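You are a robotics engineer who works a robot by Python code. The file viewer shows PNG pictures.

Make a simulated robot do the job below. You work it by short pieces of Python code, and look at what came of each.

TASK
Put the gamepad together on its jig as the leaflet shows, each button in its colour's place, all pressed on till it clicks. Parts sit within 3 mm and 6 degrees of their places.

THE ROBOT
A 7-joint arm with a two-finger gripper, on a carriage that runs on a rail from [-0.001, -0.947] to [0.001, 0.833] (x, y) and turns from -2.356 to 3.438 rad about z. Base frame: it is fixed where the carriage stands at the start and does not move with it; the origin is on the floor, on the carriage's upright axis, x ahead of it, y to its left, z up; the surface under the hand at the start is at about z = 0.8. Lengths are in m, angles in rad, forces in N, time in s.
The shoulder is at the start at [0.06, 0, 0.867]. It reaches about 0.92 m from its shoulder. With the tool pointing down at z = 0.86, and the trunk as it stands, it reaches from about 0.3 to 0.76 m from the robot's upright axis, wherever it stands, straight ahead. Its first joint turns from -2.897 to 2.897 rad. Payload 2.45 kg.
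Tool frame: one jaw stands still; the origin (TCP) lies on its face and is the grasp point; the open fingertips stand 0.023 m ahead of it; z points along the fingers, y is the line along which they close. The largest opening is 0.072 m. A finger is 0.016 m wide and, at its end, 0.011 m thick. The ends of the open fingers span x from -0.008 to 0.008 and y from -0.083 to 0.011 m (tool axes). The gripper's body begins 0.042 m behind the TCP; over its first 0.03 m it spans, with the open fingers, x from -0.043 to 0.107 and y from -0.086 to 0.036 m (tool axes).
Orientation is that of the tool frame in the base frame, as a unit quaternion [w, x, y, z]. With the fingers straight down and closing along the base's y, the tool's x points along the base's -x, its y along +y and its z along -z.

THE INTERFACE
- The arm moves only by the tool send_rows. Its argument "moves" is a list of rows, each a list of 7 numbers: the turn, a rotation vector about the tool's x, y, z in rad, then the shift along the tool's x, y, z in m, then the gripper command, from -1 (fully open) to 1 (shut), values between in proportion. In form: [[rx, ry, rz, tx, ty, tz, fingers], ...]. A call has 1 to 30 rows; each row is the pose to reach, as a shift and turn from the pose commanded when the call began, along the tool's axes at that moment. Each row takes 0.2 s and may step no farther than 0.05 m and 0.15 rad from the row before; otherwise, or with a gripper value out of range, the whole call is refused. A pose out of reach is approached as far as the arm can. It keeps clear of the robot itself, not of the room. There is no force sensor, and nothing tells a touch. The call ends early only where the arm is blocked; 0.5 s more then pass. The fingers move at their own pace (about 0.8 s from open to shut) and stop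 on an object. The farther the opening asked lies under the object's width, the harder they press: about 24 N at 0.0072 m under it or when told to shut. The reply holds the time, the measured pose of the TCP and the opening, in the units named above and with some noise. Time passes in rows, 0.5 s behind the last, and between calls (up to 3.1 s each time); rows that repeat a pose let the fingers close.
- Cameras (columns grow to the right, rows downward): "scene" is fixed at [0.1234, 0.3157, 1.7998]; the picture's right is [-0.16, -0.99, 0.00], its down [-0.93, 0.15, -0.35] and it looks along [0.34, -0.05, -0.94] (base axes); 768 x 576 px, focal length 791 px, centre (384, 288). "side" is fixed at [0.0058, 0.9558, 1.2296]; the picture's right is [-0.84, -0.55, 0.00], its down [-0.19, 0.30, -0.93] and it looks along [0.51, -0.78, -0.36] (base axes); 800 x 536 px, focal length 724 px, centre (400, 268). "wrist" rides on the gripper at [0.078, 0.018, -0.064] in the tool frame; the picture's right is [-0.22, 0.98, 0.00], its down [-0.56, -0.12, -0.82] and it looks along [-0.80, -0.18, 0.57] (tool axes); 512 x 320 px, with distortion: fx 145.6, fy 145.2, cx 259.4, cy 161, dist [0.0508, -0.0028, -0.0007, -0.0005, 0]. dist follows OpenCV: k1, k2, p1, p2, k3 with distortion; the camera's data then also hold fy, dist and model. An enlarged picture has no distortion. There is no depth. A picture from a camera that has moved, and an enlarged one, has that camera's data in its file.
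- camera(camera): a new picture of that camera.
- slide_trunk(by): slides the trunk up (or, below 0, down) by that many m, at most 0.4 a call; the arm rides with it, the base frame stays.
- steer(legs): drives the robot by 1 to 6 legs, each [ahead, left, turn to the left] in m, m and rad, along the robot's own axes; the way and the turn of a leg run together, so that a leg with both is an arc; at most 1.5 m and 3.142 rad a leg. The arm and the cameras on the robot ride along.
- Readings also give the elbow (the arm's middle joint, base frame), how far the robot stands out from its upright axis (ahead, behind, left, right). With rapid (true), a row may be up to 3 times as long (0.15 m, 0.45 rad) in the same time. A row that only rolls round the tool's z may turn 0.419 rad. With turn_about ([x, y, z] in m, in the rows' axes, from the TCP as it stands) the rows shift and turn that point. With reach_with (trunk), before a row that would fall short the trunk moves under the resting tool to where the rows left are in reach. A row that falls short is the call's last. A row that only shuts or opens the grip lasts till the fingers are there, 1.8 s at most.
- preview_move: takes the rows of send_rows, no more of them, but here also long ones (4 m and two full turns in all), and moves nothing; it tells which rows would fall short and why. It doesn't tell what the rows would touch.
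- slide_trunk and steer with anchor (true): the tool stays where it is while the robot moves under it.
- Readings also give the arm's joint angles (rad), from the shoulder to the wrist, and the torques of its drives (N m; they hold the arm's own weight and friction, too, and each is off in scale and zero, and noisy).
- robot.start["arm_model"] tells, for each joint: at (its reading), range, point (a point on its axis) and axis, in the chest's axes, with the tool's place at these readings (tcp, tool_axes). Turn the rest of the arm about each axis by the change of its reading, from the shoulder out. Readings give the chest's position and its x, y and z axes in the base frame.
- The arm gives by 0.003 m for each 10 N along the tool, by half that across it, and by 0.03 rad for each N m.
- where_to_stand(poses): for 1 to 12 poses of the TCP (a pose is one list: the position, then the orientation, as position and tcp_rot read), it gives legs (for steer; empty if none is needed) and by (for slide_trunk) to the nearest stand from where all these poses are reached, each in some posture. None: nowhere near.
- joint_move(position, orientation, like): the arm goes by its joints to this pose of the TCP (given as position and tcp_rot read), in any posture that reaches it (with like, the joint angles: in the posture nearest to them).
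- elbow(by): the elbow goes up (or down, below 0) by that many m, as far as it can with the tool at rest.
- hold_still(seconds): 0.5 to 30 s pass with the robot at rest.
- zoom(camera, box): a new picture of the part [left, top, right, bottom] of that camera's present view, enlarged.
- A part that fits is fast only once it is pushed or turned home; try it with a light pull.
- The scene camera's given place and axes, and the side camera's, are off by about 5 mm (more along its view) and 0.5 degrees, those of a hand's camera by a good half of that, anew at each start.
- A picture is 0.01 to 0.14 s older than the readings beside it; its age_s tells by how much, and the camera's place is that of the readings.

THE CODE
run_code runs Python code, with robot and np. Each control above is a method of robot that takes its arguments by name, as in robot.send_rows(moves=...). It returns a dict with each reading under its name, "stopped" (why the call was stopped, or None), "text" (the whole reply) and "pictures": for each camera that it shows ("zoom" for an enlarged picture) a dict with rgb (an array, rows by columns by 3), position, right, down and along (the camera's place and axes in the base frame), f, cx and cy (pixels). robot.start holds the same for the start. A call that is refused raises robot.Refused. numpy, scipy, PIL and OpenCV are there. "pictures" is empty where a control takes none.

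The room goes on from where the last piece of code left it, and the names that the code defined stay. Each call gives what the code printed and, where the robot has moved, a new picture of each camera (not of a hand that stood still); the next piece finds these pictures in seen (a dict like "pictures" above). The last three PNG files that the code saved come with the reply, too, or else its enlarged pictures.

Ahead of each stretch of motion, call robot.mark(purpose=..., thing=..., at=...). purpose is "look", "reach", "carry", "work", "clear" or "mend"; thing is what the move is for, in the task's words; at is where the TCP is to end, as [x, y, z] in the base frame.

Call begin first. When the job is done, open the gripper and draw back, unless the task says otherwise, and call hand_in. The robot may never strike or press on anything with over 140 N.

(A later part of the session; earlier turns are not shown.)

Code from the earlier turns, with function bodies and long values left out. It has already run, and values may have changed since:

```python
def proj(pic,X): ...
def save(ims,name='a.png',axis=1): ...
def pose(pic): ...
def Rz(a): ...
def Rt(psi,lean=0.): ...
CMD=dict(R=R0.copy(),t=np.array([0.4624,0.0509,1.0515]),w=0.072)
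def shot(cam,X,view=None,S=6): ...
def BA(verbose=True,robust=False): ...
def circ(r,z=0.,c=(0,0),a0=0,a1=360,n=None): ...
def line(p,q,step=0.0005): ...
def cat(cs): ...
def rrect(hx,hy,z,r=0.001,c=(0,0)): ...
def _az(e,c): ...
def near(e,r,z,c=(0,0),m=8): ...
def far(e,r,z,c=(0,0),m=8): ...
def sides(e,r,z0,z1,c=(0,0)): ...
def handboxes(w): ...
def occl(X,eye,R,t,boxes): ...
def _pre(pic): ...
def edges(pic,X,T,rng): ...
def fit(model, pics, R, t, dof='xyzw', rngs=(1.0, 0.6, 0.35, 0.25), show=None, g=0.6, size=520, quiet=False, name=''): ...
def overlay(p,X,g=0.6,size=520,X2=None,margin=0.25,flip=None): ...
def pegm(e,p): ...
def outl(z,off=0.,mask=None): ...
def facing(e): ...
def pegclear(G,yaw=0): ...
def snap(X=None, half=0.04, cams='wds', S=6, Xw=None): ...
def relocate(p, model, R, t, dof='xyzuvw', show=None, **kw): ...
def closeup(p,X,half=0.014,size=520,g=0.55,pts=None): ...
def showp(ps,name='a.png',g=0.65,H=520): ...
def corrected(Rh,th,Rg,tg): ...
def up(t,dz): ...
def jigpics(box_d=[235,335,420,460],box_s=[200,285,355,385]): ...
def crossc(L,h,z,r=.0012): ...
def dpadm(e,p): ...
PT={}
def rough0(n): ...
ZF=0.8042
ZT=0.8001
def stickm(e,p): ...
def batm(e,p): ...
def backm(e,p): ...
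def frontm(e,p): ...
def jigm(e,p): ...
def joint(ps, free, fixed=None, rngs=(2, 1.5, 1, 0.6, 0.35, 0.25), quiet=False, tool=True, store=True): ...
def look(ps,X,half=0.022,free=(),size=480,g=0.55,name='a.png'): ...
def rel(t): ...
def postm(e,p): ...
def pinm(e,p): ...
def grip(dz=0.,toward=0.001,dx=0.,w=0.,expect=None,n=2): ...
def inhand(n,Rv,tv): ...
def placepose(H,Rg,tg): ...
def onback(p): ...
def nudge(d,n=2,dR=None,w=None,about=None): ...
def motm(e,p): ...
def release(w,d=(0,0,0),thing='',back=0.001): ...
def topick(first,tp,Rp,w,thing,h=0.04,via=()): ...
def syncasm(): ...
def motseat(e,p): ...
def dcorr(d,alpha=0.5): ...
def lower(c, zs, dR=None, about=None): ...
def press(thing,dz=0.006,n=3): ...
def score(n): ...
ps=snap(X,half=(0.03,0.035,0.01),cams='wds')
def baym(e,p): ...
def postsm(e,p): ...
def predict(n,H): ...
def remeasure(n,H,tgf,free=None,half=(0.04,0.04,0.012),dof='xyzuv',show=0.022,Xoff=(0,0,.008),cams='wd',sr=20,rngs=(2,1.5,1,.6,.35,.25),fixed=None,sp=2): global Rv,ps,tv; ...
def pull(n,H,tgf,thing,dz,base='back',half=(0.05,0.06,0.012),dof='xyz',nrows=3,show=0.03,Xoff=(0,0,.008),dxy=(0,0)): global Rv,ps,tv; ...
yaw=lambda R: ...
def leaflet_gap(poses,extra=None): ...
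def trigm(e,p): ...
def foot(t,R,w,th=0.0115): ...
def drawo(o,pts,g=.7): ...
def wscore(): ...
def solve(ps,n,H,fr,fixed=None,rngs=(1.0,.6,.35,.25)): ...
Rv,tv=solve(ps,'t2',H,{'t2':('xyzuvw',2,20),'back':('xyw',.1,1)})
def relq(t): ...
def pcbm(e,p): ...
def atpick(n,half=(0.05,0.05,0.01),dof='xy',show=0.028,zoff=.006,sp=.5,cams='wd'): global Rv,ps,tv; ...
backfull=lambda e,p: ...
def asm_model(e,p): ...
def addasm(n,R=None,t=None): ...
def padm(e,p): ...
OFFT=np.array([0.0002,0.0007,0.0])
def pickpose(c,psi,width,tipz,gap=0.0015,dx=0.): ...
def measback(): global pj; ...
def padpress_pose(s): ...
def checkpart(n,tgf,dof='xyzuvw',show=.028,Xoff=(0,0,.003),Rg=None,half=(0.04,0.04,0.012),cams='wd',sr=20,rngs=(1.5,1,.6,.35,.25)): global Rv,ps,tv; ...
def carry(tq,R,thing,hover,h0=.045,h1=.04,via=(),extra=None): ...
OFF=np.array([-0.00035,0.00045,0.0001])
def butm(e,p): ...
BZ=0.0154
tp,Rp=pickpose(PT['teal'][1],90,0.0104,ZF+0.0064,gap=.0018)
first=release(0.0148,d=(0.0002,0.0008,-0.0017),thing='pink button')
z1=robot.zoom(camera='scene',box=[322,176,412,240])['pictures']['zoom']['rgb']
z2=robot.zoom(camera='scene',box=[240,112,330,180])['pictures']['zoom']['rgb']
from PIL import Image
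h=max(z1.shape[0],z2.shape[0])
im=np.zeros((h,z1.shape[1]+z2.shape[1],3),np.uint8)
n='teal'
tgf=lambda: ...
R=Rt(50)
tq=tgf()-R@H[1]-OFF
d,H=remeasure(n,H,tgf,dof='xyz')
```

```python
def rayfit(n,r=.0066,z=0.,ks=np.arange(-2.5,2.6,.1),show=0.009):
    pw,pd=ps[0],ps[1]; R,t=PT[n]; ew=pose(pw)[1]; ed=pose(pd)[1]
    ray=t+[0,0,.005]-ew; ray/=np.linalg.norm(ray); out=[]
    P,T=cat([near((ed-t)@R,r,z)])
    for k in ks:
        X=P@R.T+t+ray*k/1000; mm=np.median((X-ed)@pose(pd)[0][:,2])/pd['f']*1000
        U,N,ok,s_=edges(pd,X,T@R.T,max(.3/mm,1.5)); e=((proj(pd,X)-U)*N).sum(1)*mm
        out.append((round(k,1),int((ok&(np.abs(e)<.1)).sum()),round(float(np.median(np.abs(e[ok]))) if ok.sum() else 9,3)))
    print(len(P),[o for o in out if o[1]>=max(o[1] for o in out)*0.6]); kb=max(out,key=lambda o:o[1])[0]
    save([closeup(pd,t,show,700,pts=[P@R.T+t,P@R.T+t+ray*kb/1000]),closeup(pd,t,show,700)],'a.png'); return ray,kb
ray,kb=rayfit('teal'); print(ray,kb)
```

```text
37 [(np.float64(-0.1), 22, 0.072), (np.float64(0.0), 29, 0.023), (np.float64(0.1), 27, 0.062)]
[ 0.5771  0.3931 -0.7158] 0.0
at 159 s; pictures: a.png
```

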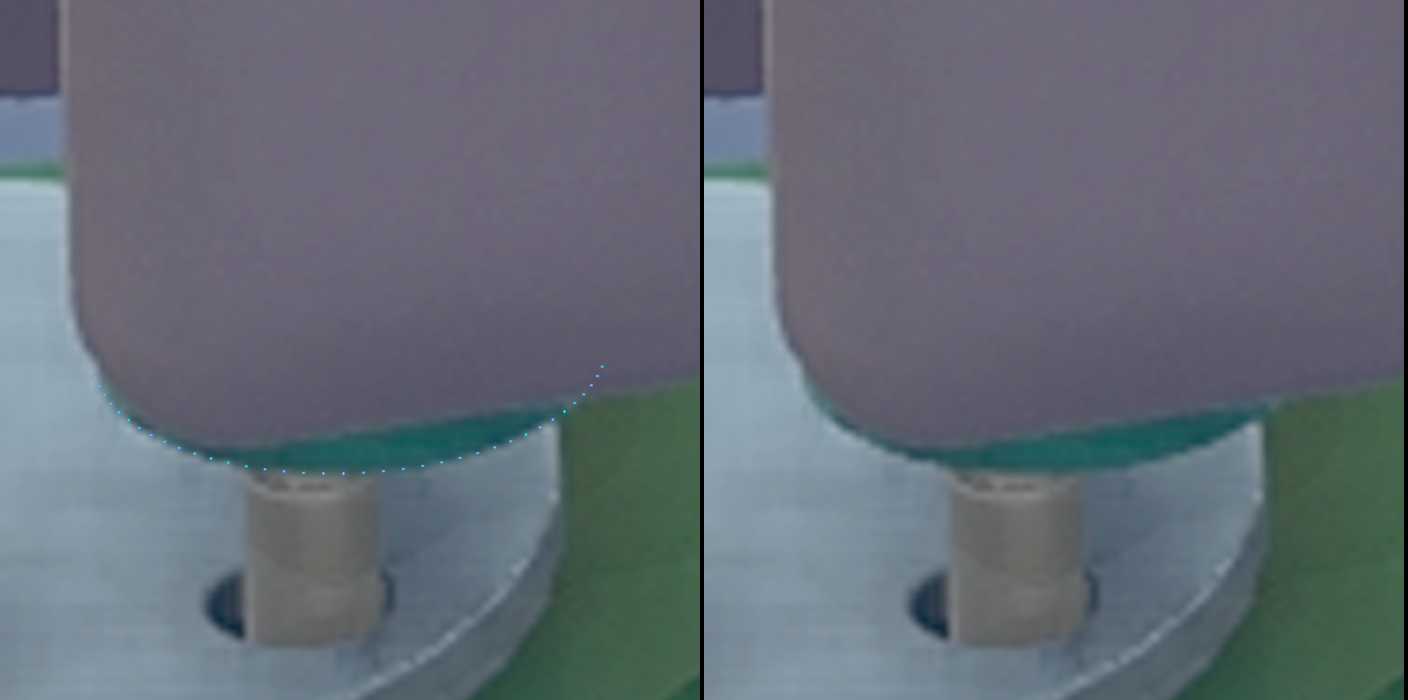

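```python
c=dcorr(d,0.4); print(c*1000)
lower(c,[-0.9,-1.9])
d,H=remeasure(n,H,tgf,dof='xyz')
print((tv-CMD['t'])*1000)
```

```text
[ 1.2387 -0.0215 -7.6858]
t 159.9 rows 2 cmd [457.1 374.7 857.9] read-cmd [-0.1  0.1 -0.9] cam-cmd [-1.1 -0.8  0. ] rot [3.6 1.7 1. ] [ 2.9 -0.3 -1.3] w 0.0091
   q [-0.553  0.595  0.307  1.578 -0.52   1.168 -0.272] tau [ -0.25 -20.64   1.78  -4.92  -0.01  -0.1    0.07] chest [-0.     -0.0006  0.8677]
teal [459.61 372.42 828.78] ypr [-40.03   0.17   0.14] sd [0.61 0.38 0.78] ['w:113/115']
back [470.82 413.49 808.13] ypr [0.22 0.1  0.05] sd [0.02 0.03 0.48] ['w:2090/2947', 'd:2515/3175']
tool [456.54 375.47 857.77] -cmd [-0.57  0.74 -0.15] -cam [ 0.53  1.54 -0.19] rot-cmd [ 3.7  2.  -0.2] sd [0.04 0.04 0.07] {'jig': ['w:279/345']}
OFF [ 0.61 -0.01  5.26] inhand [ 0.4  -4.43 28.97]
[-0.5735  0.7366 -0.1498]
at 160 s; pictures: scene, wrist, side, a.png
```

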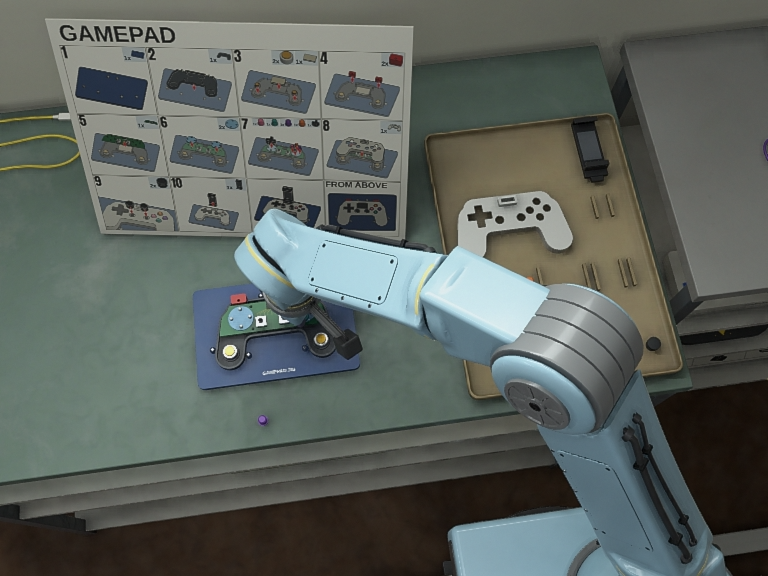

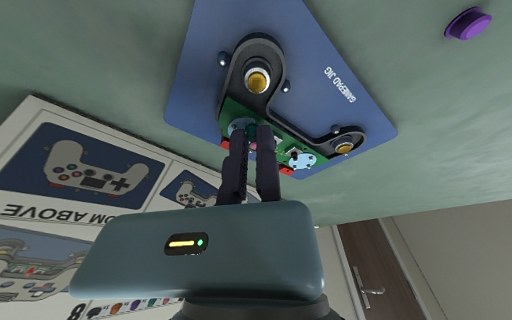

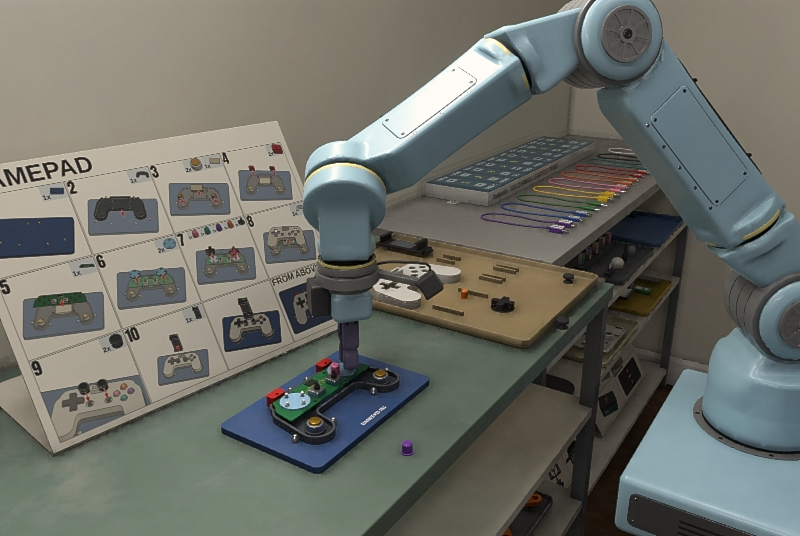

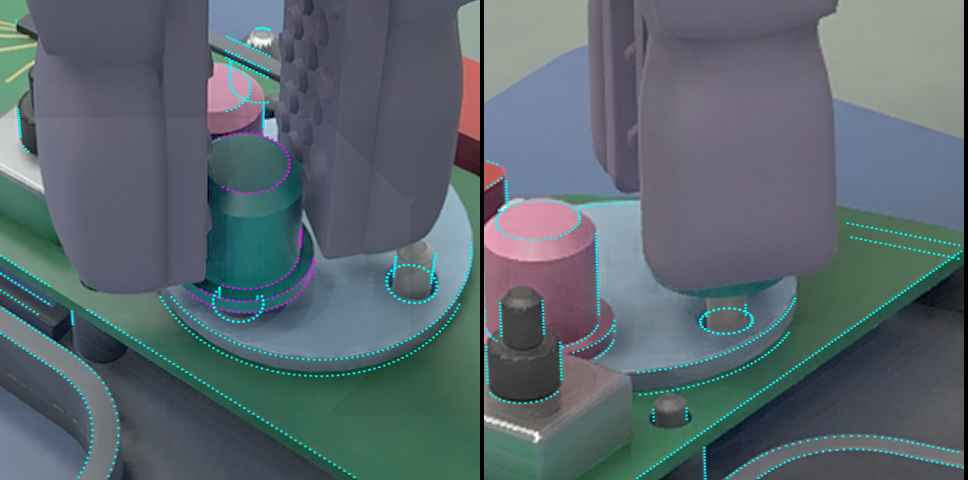

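```python
lower([-0.0004,0.0001],[-1.0,-3.0,-5.3])
d,H=remeasure(n,H,tgf,dof='xyz')
print((tv-CMD['t'])*1000)
```

```text
t 160.8 rows 3 cmd [456.7 374.8 852.6] read-cmd [0.2 0.9 1. ] cam-cmd [-0.4  0.6  0.1] rot [ 7.1 -1.1 -0.9] [ 6.3  1.1 -0.6] w 0.0091
   q [-0.555  0.6    0.307  1.585 -0.518  1.155 -0.265] tau [ -0.3  -18.13   1.16  -4.29  -0.15  -0.26   0.1 ] chest [-0.0003 -0.0007  0.8678]
teal [459.29 372.62 824.65] ypr [-40.     0.18   0.22] sd [0.64 0.39 0.79] ['w:111/115']
back [470.74 413.72 808.13] ypr [0.18 0.1  0.05] sd [0.02 0.03 0.48] ['w:2034/2788', 'd:2418/3070']
tool [456.24 375.64 853.59] -cmd [-0.47  0.81  0.97] -cam [-0.04  0.25  0.85] rot-cmd [4.5 1.6 0.5] sd [0.04 0.04 0.06] {'jig': ['w:265/381']}
OFF [ 0.4  -0.04  1.13] inhand [ 0.42 -4.4  28.93]
[-0.4702  0.8101  0.9705]
at 161 s; pictures: scene, wrist, side, a.png
```

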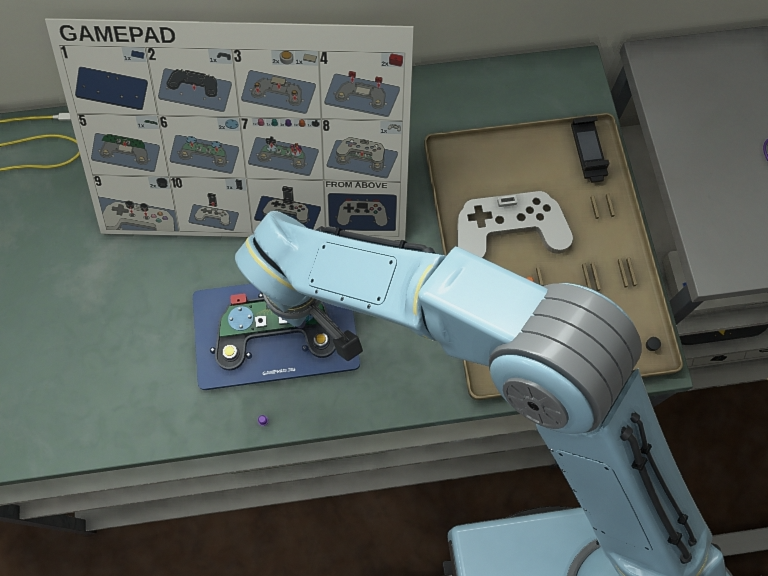

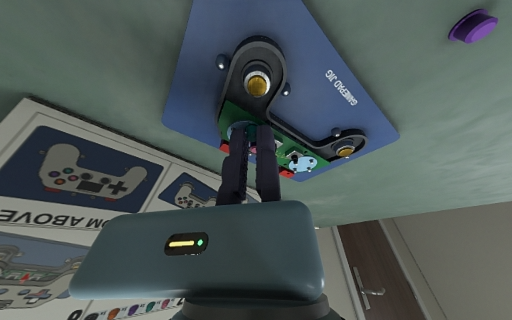

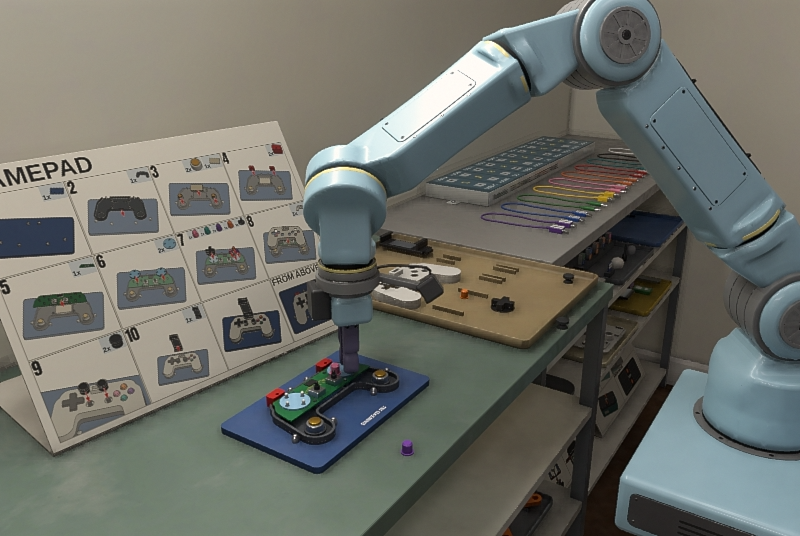

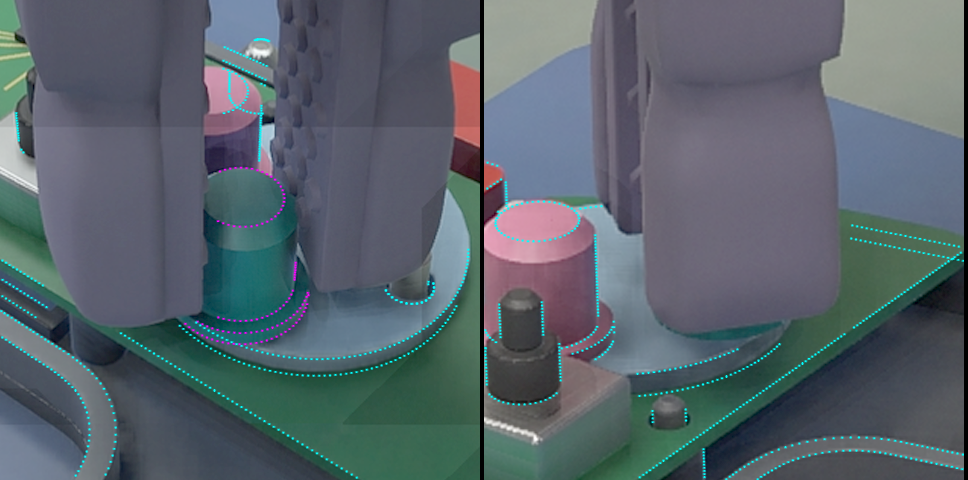

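```python
press('teal button',0.0058)
d,H=remeasure(n,H,tgf,dof='xyz')
print((tv-CMD['t'])*1000)
```

```text
t 161.5 rows 3 cmd [456.7 374.8 846.8] read-cmd [-0.   0.1  5.2] cam-cmd [-0.9 -0.   6.5] rot [ 7.  -5.6 -1.7] [ 5.1 -3.7 -2. ] w 0.0091
   q [-0.555  0.602  0.305  1.587 -0.518  1.148 -0.26 ] tau [ -0.65 -14.11   0.7   -2.64  -0.11  -0.35   0.12] chest [-0.0005 -0.0009  0.8679]
teal [458.95 372.63 823.64] ypr [-40.09   0.03   0.36] sd [0.62 0.39 0.78] ['w:109/114']
back [470.75 413.7  808.13] ypr [0.16 0.1  0.05] sd [0.02 0.03 0.49] ['w:2006/2765', 'd:2370/3046']
tool [455.91 375.71 852.47] -cmd [-0.8   0.88  5.64] -cam [ 0.05  0.89 -0.82] rot-cmd [ 4.6 -1.4 -0.6] sd [0.04 0.04 0.06] {'jig': ['w:243/357']}
OFF [ 0.05 -0.02  0.12] inhand [ 0.53 -4.36 28.81]
[-0.7993  0.8764  5.6443]
at 162 s; pictures: scene, wrist, side, a.png
```

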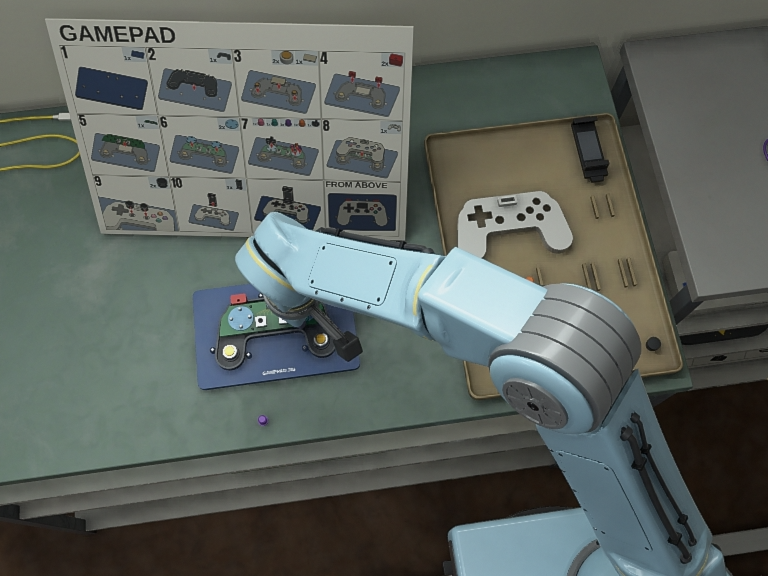

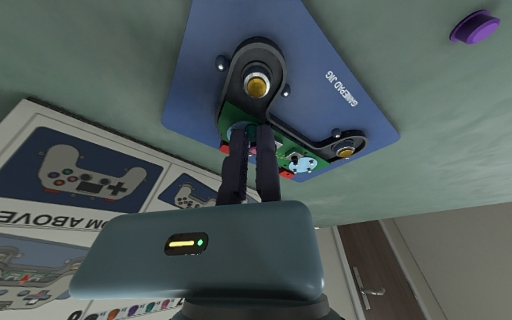

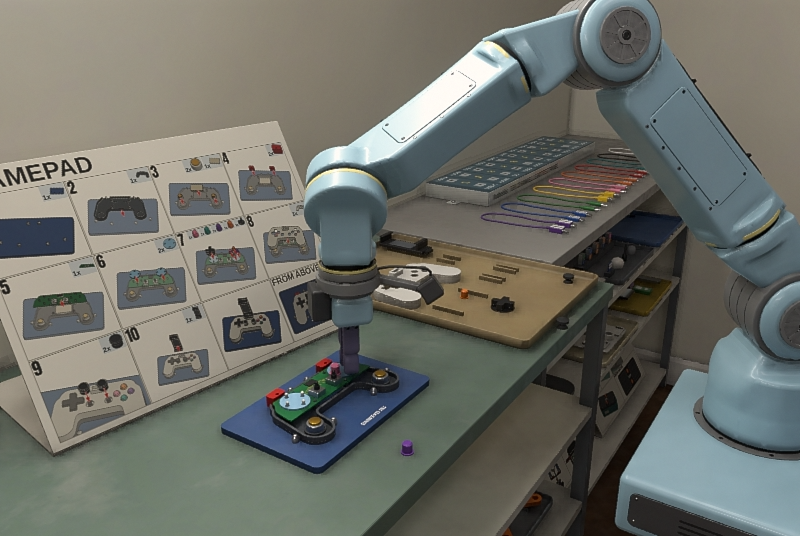

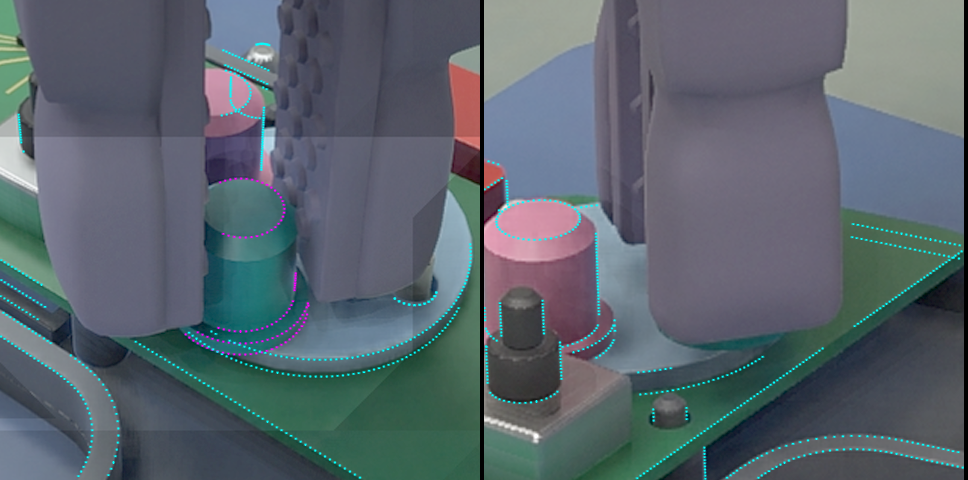

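```python
pull(n,H,tgf,'teal button',(tv[2]-CMD['t'][2])+0.0017)
```

```text
t 162.5 rows 3 cmd [456.7 374.8 854.2] read-cmd [-1.3  0.7 -1. ] cam-cmd [-1.1  1.  -2.3] rot [ 2.7 -1.  -1.7] [ 4.  -0.3 -0.8] w 0.0091
   q [-0.555  0.6    0.305  1.585 -0.518  1.155 -0.264] tau [ -0.33 -21.23   1.97  -5.02  -0.11   0.09   0.05] chest [-0.0001 -0.0006  0.8676]
teal [458.96 372.63 824.18] ypr [-40.04   0.13   0.22] sd [0.46 0.29 0.58] ['w:108/114']
back [470.7  413.67 808.4 ] ypr [ 0.2   0.39 -0.07] sd [0.02 0.03 0.02 0.47 0.65 0.47] ['w:2351/3343', 'd:2458/3056']
tool [456.01 375.72 853.04] -cmd [-0.7   0.88 -1.13] -cam [ 0.42 -0.12  1.12] rot-cmd [3.7 2.2 0.4] sd [0.03 0.03 0.04] {'jig': ['w:784/928']}
hand rose 0.57 part rose 0.54 part-seat before [ 0.05 -0.02  0.12] after [ 0.01 -0.02  0.26]
at 163 s; pictures: scene, wrist, side, a.png
```

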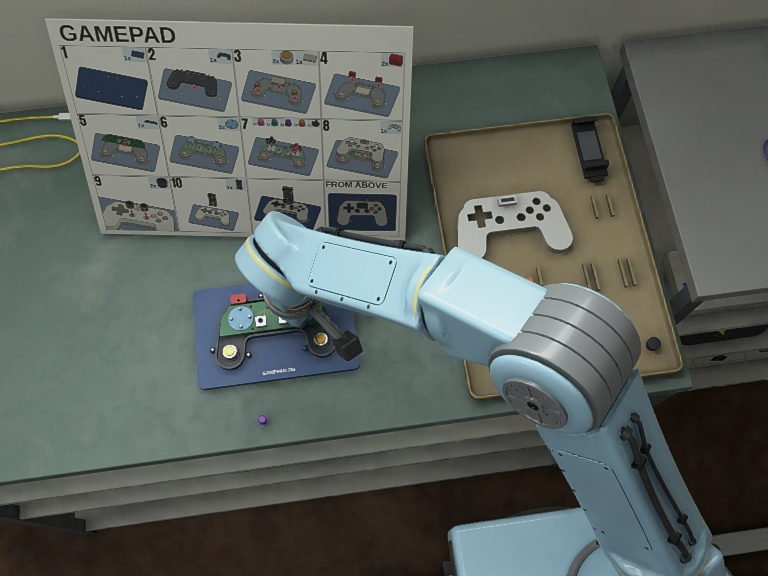

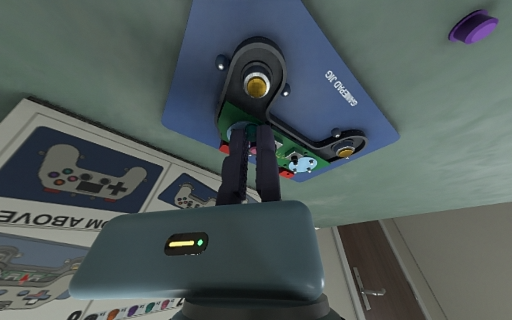

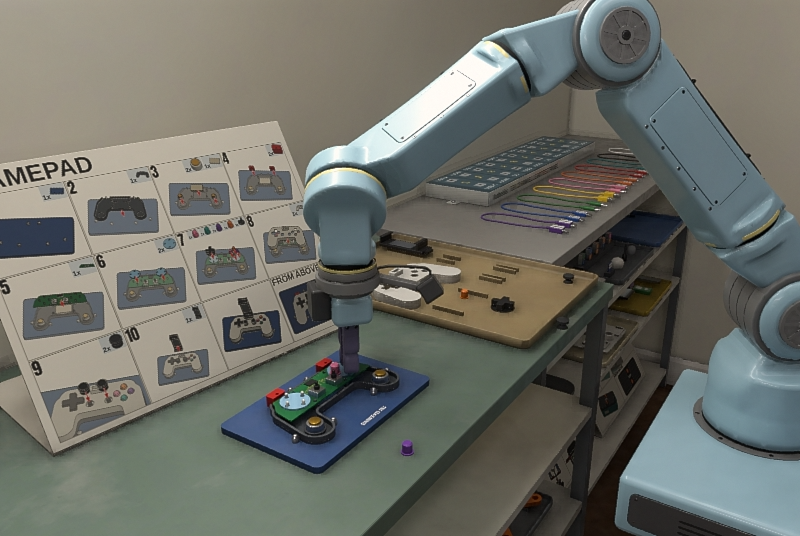

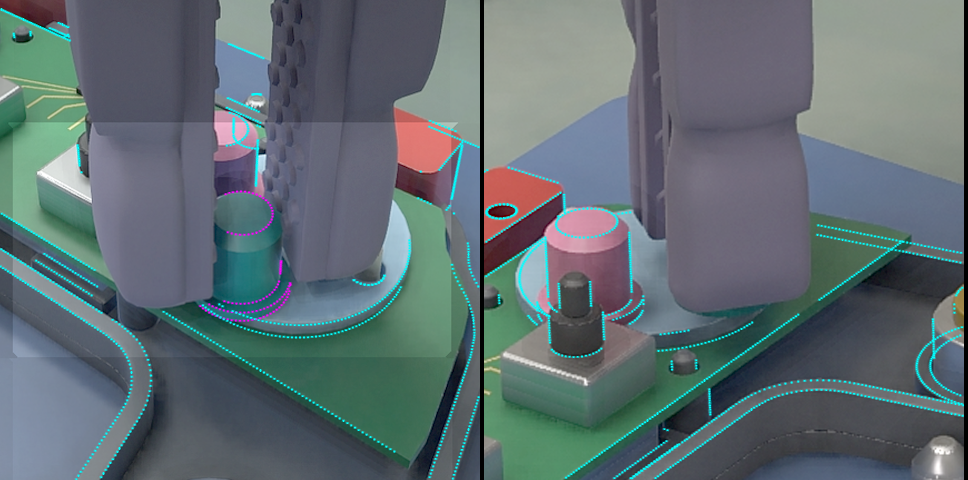

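```python
addasm('teal',np.eye(3),(-.012,-.041,BZ)); syncasm()
print(PT['purple'][1]*1000)
tp,Rp=pickpose(PT['purple'][1],90,0.0104,ZT+0.0068,gap=.0018); tp=tp+OFFT-OFF
first=release(0.0148,d=(0,0,-0.0012),thing='teal button')
topick(first,tp,Rp,0.0155,'purple button',h=0.05)
atpick('purple',half=(0.03,0.03,0.01))
```

```text
[337.4233 439.8274 800.1667]
t 166.8 rows 16 cmd [330.8 439.4 829.8] read-cmd [ 0.3 -1.1  0.3] cam-cmd [ 1.6  1.6 -0.8] rot [-1.4  1.4 -1.4] [-4.   0.7 -0.8] w 0.0151
   q [-0.693  0.597  0.471  1.724 -0.614  1.058 -0.553] tau [ -0.18 -19.82   2.78  -4.49  -0.07  -0.03   0.06] chest [-0.0001 -0.0006  0.8677]
tool [331.07 440.55 829.52] -cmd [ 0.3   1.18 -0.28] -cam [-1.35 -0.38  0.54] rot-cmd [-4.   0.8 -0.8] sd [0.11 0.2  0.21] {'purple': ['w:150/157'], 'jig': ['w:67/69']}
purple [337.43 439.84 800.17] ypr [0. 0. 0.] sd [0.1  0.09] ['w:150/157', 'd:119/127']
tool [331.07 440.57 829.52] -cmd [ 0.3   1.19 -0.28] -cam [-1.35 -0.37  0.54] rot-cmd [-4.   0.9 -0.7] sd [0.18 0.23 0.25] {'jig': ['w:67/69']}
inhand [ 0.6  -6.38 29.35] tip above base 6.35
at 167 s; pictures: scene, wrist, side, a.png
```

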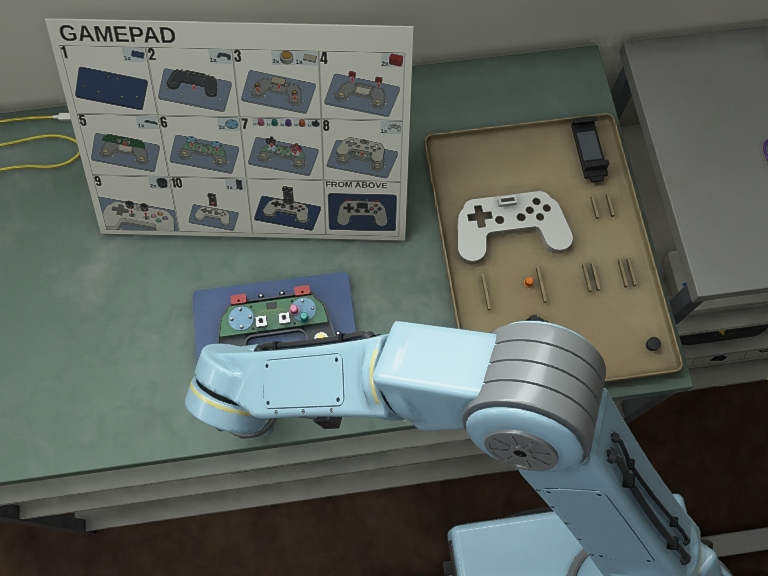

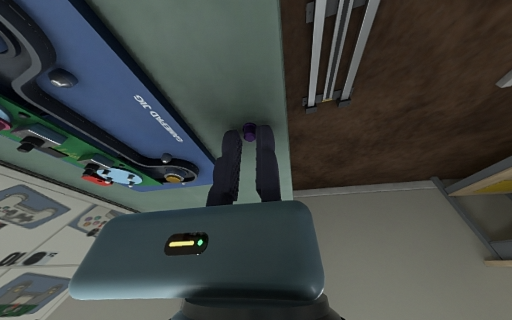

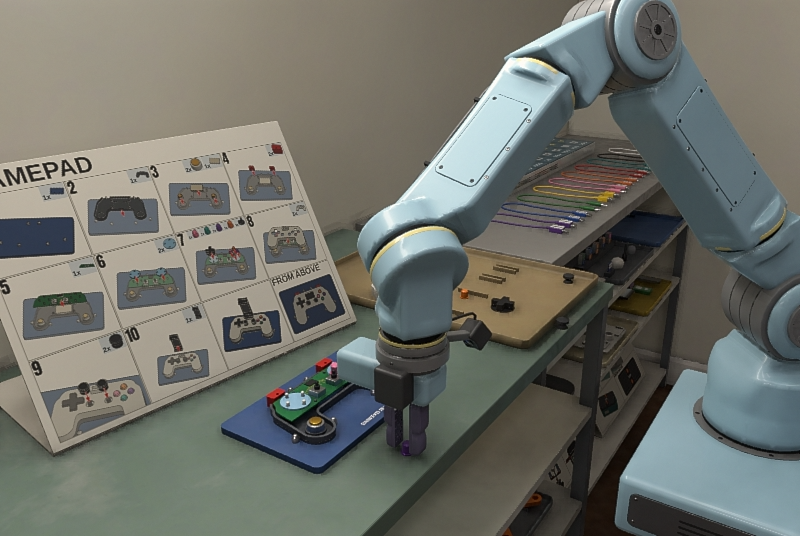

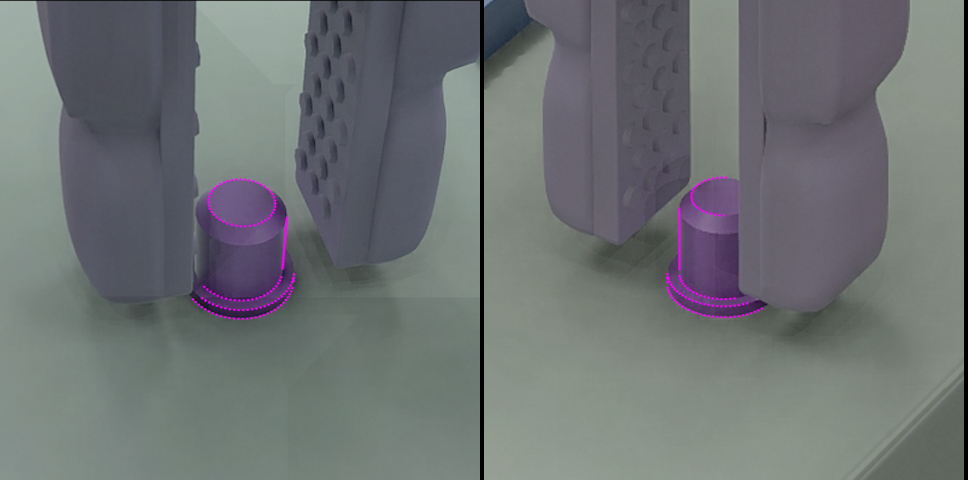

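```python
grip(dz=0.0003,toward=0.0010,expect=0.0104)
n='purple'
H=(Rt(90).T,np.array([0.4,-4.4,29.5])/1000)
PT['back']=(Rz(0.18),np.array([470.75,413.65,808.13])/1000); syncasm()
tgf=lambda:onback((0,-.053,BZ))
R=Rt(130); tq=tgf()-R@H[1]-OFF
carry(tq,R,'purple button',0.0070,h0=.05)
d,H=remeasure(n,H,tgf,dof='xyz')
print((tv-CMD['t'])*1000)
```

```text
t 167.8 rows 3 cmd [331.8 439.4 830.1] read-cmd [-0.7 -1.2  0.1] cam-cmd [ 0.7  1.6 -1. ] rot [-1.4  1.4 -1.4] [-3.8  0.5 -0.9] w 0.009
   q [-0.693  0.597  0.471  1.724 -0.614  1.058 -0.553] tau [ -0.39 -19.54   2.88  -4.42  -0.04  -0.05   0.09] chest [-0.0001 -0.0006  0.8677]
t 170.9 rows 15 cmd [467.6 357.7 859.9] read-cmd [1.2 0.8 0.2] cam-cmd [0.9 1.6 0.4] rot [-1.8  0.8 -2.8] [-2.2  1.7 -2.6] w 0.009
   q [-0.34   0.635  0.588  1.585 -0.73   1.225 -1.566] tau [ -0.76 -20.19   3.62  -4.76  -0.09  -0.03   0.11] chest [-0.     -0.0005  0.8677]
purple [471.01 361.11 830.47] ypr [39.9   0.17  0.04] sd [0.07 0.08 0.06] ['w:115/120', 'd:111/156']
back [470.75 413.33 808.13] ypr [0.51 0.   0.  ] sd [0.02 0.03 0.54] ['w:1824/2501', 'd:2208/3056']
tool [467.42 358.76 859.97] -cmd [-0.22  1.08  0.04] -cam [-1.15 -0.48 -0.34] rot-cmd [-0.8  3.3 -1.7] sd [0.05 0.04 0.06] {'jig': ['w:507/589']}
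OFF [-0.21  0.78  6.94] inhand [ 0.54 -4.36 29.48]
[-0.2191  1.0769  0.0393]
at 171 s; pictures: scene, wrist, side, a.png
```

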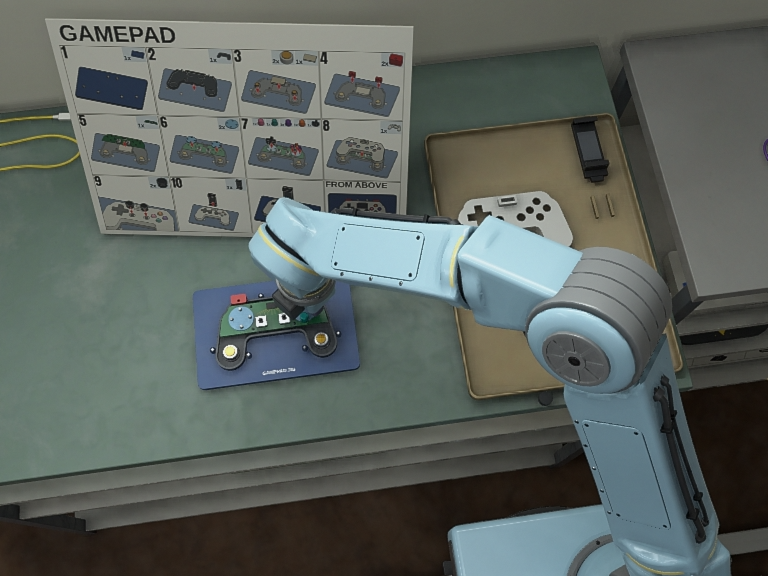

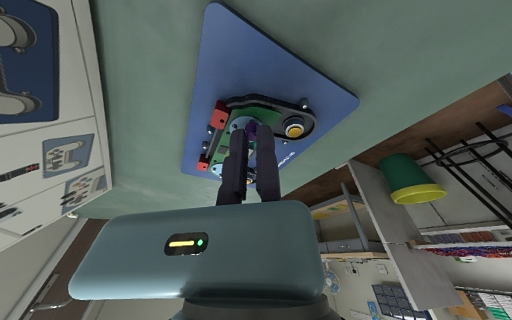

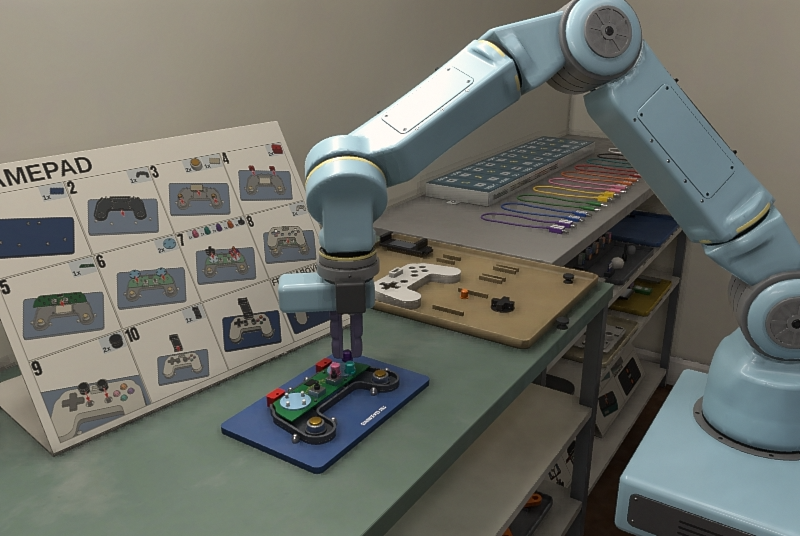

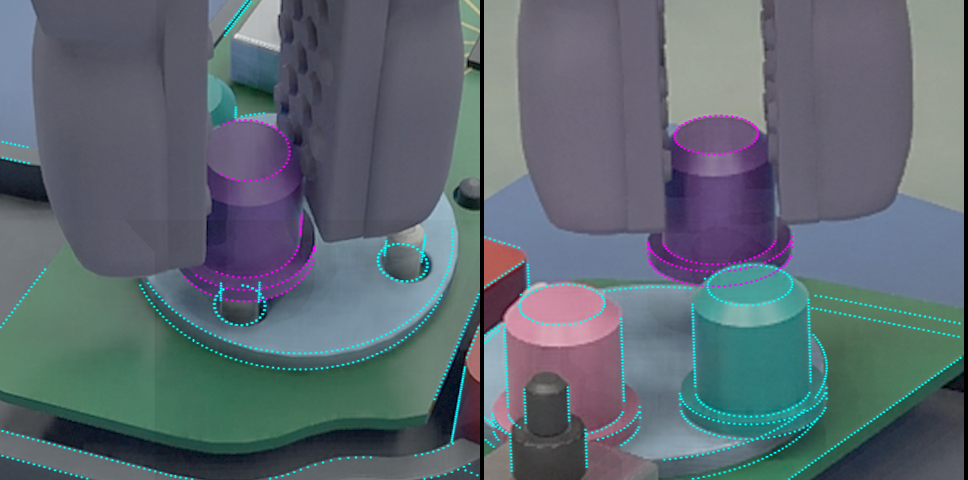

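```python
c=dcorr(d,0.4); print(c*1000)
lower(c,[-0.8,-2.2,-4.4,-6.7])
d,H=remeasure(n,H,tgf,dof='xyz')
print((tv-CMD['t'])*1000)
```

```text
[ 0.2594 -0.5312 -6.9666]
t 171.9 rows 4 cmd [467.9 357.1 853.2] read-cmd [-0.5 -1.3  1.4] cam-cmd [ 1.6 -0.7  0.6] rot [-1.8  0.8 -2.8] [-3.8  0.2 -2.4] w 0.009
   q [-0.339  0.642  0.585  1.593 -0.73   1.208 -1.557] tau [ -0.63 -19.28   3.15  -3.85  -0.07  -0.26   0.11] chest [-0.0002 -0.0007  0.8678]
purple [471.74 359.89 824.73] ypr [39.94  0.15 -0.13] sd [0.08 0.08 0.06] ['w:120/122', 'd:96/157']
back [470.72 413.18 808.13] ypr [0.76 0.   0.  ] sd [0.02 0.04 0.58] ['w:1860/2416', 'd:2214/3036']
tool [468.19 357.35 854.53] -cmd [0.3 0.2 1.3] -cam [-1.26  0.92  0.69] rot-cmd [-3.   1.3 -0.1] sd [0.05 0.05 0.07] {'jig': ['w:335/582']}
OFF [ 0.33 -0.3   1.2 ] inhand [ 0.29 -4.44 29.79]
[0.2968 0.2018 1.2994]
at 172 s; pictures: scene, wrist, side, a.png
```

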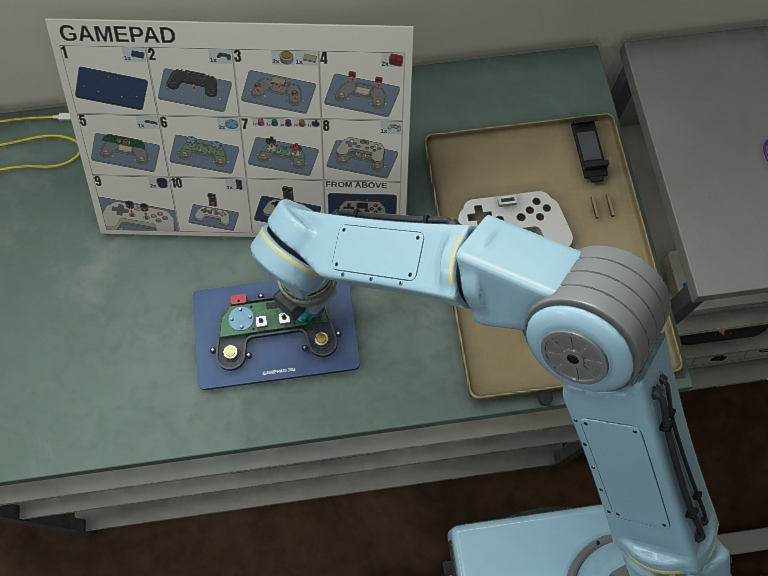

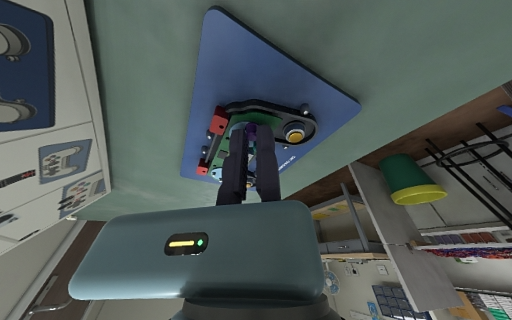

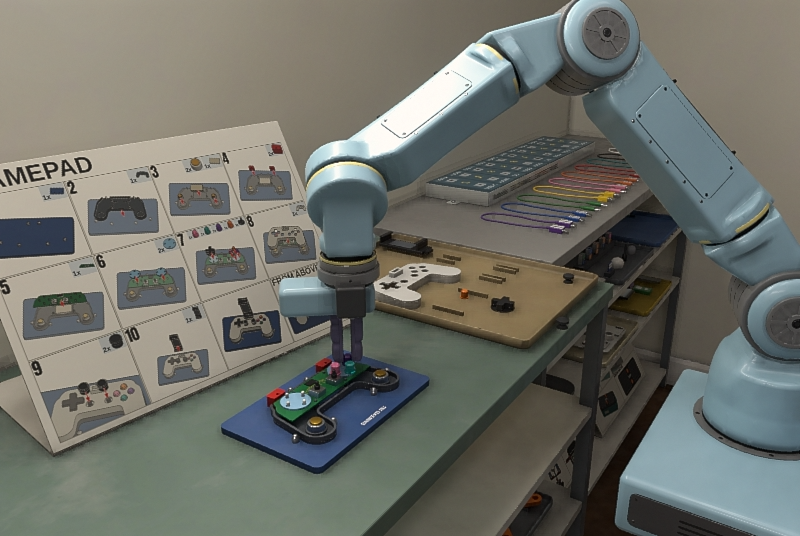

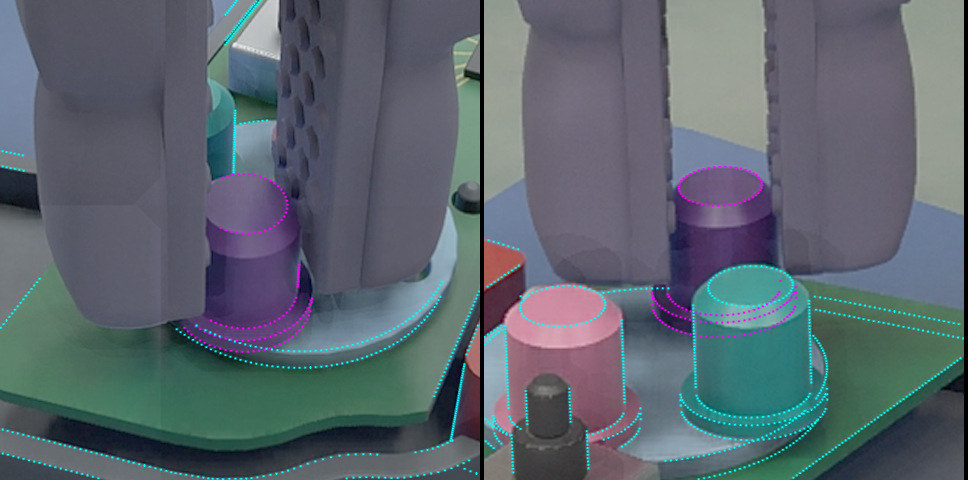

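```python
press('purple button',0.0056)
d,H=remeasure(n,H,tgf,dof='xyz')
print((tv-CMD['t'])*1000)
```

```text
t 172.7 rows 3 cmd [467.9 357.1 847.6] read-cmd [-0.1  0.7  5.2] cam-cmd [0.3 0.3 5.1] rot [ 1.  -2.7 -2.8] [-0.2 -4.2 -1.2] w 0.009
   q [-0.34   0.644  0.585  1.597 -0.73   1.197 -1.552] tau [ -0.25 -14.09   2.07  -2.25  -0.02  -0.38   0.13] chest [-0.0005 -0.0009  0.8679]
purple [471.38 360.15 823.53] ypr [39.9  -0.15 -0.1 ] sd [0.08 0.08 0.07] ['w:116/119', 'd:93/156']
back [470.68 413.24 808.13] ypr [0.72 0.   0.  ] sd [0.02 0.03 0.56] ['w:1767/2360', 'd:2151/3019']
tool [467.73 357.81 853.  ] -cmd [-0.17  0.66  5.37] -cam [-0.52  0.4   0.27] rot-cmd [ 1.2 -1.6 -0.9] sd [0.04 0.04 0.05] {'jig': ['w:528/603']}
OFF [ 0.04 -0.09 -0.  ] inhand [ 0.55 -4.25 29.48]
[-0.1707  0.6624  5.3657]
at 173 s; pictures: scene, wrist, side, a.png
```

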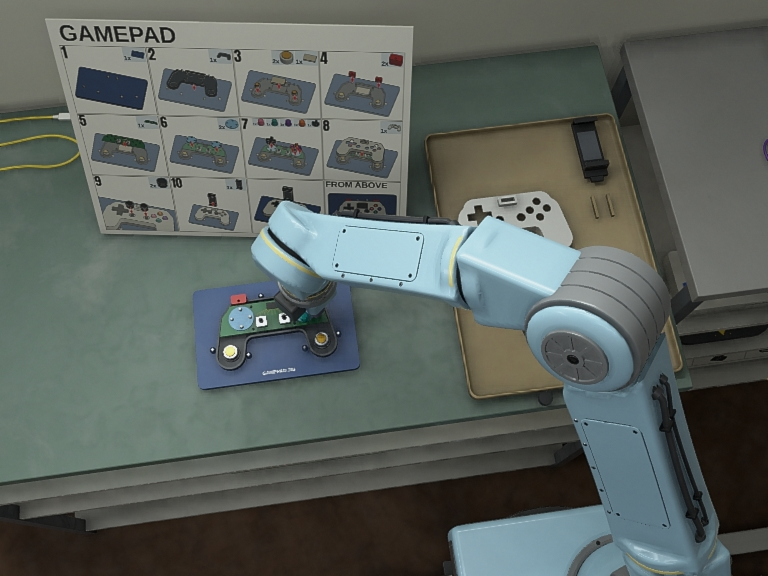

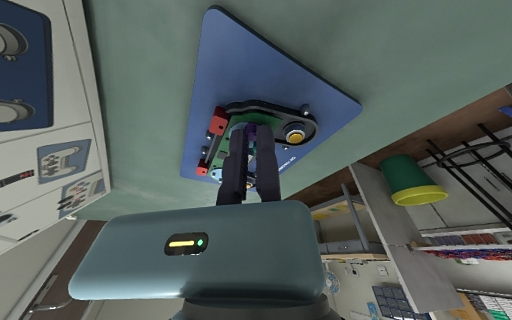

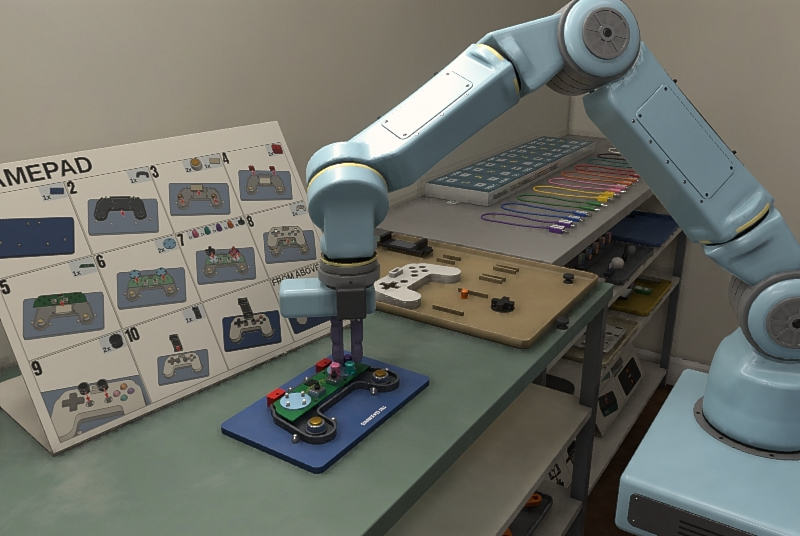

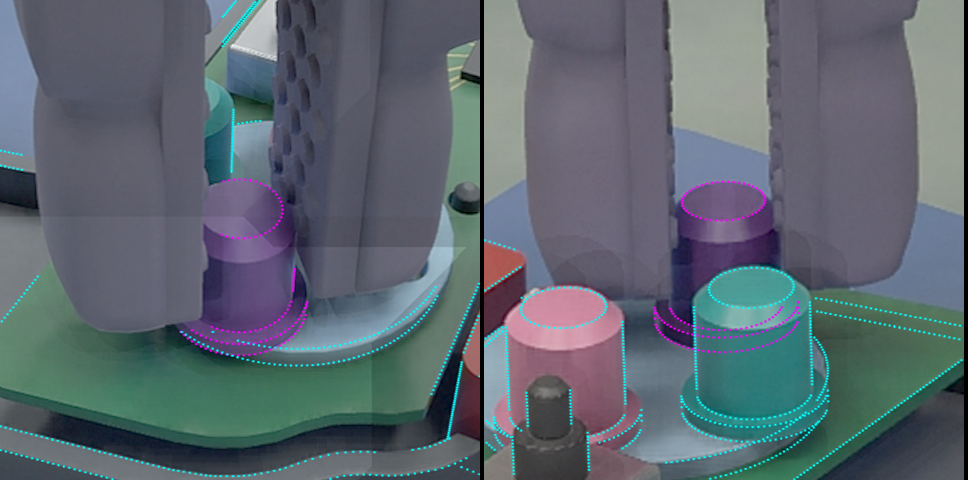

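```python
pull(n,H,tgf,'purple button',(tv[2]-CMD['t'][2])+0.0020)
```

```text
t 173.6 rows 3 cmd [467.9 357.1 855. ] read-cmd [-0.1  0.2  0.1] cam-cmd [ 0.6  0.9 -0.6] rot [-1.8  0.8 -2.8] [-2.3  2.7 -3.4] w 0.009
   q [-0.34   0.642  0.585  1.593 -0.73   1.211 -1.559] tau [ -0.4  -20.86   3.55  -4.88  -0.19  -0.04   0.09] chest [-0.0001 -0.0006  0.8676]
purple [471.18 360.19 825.05] ypr [39.9   0.18 -0.09] sd [0.08 0.08 0.07] ['w:120/121', 'd:92/156']
back [470.57 413.16 809.01] ypr [ 0.61  0.06 -0.54] sd [0.03 0.03 0.03 0.55 0.69 0.48] ['w:1866/2552', 'd:2324/3046']
tool [467.7  357.99 854.54] -cmd [-0.2   0.84 -0.46] -cam [-0.77 -0.07  0.11] rot-cmd [-2.2  3.  -0.6] sd [0.05 0.02 0.06] {'jig': ['w:1131/1197']}
hand rose 1.54 part rose 1.52 part-seat before [ 0.04 -0.09 -0.  ] after [ 0.02 -0.12  0.14]
at 174 s; pictures: scene, wrist, side, a.png
```

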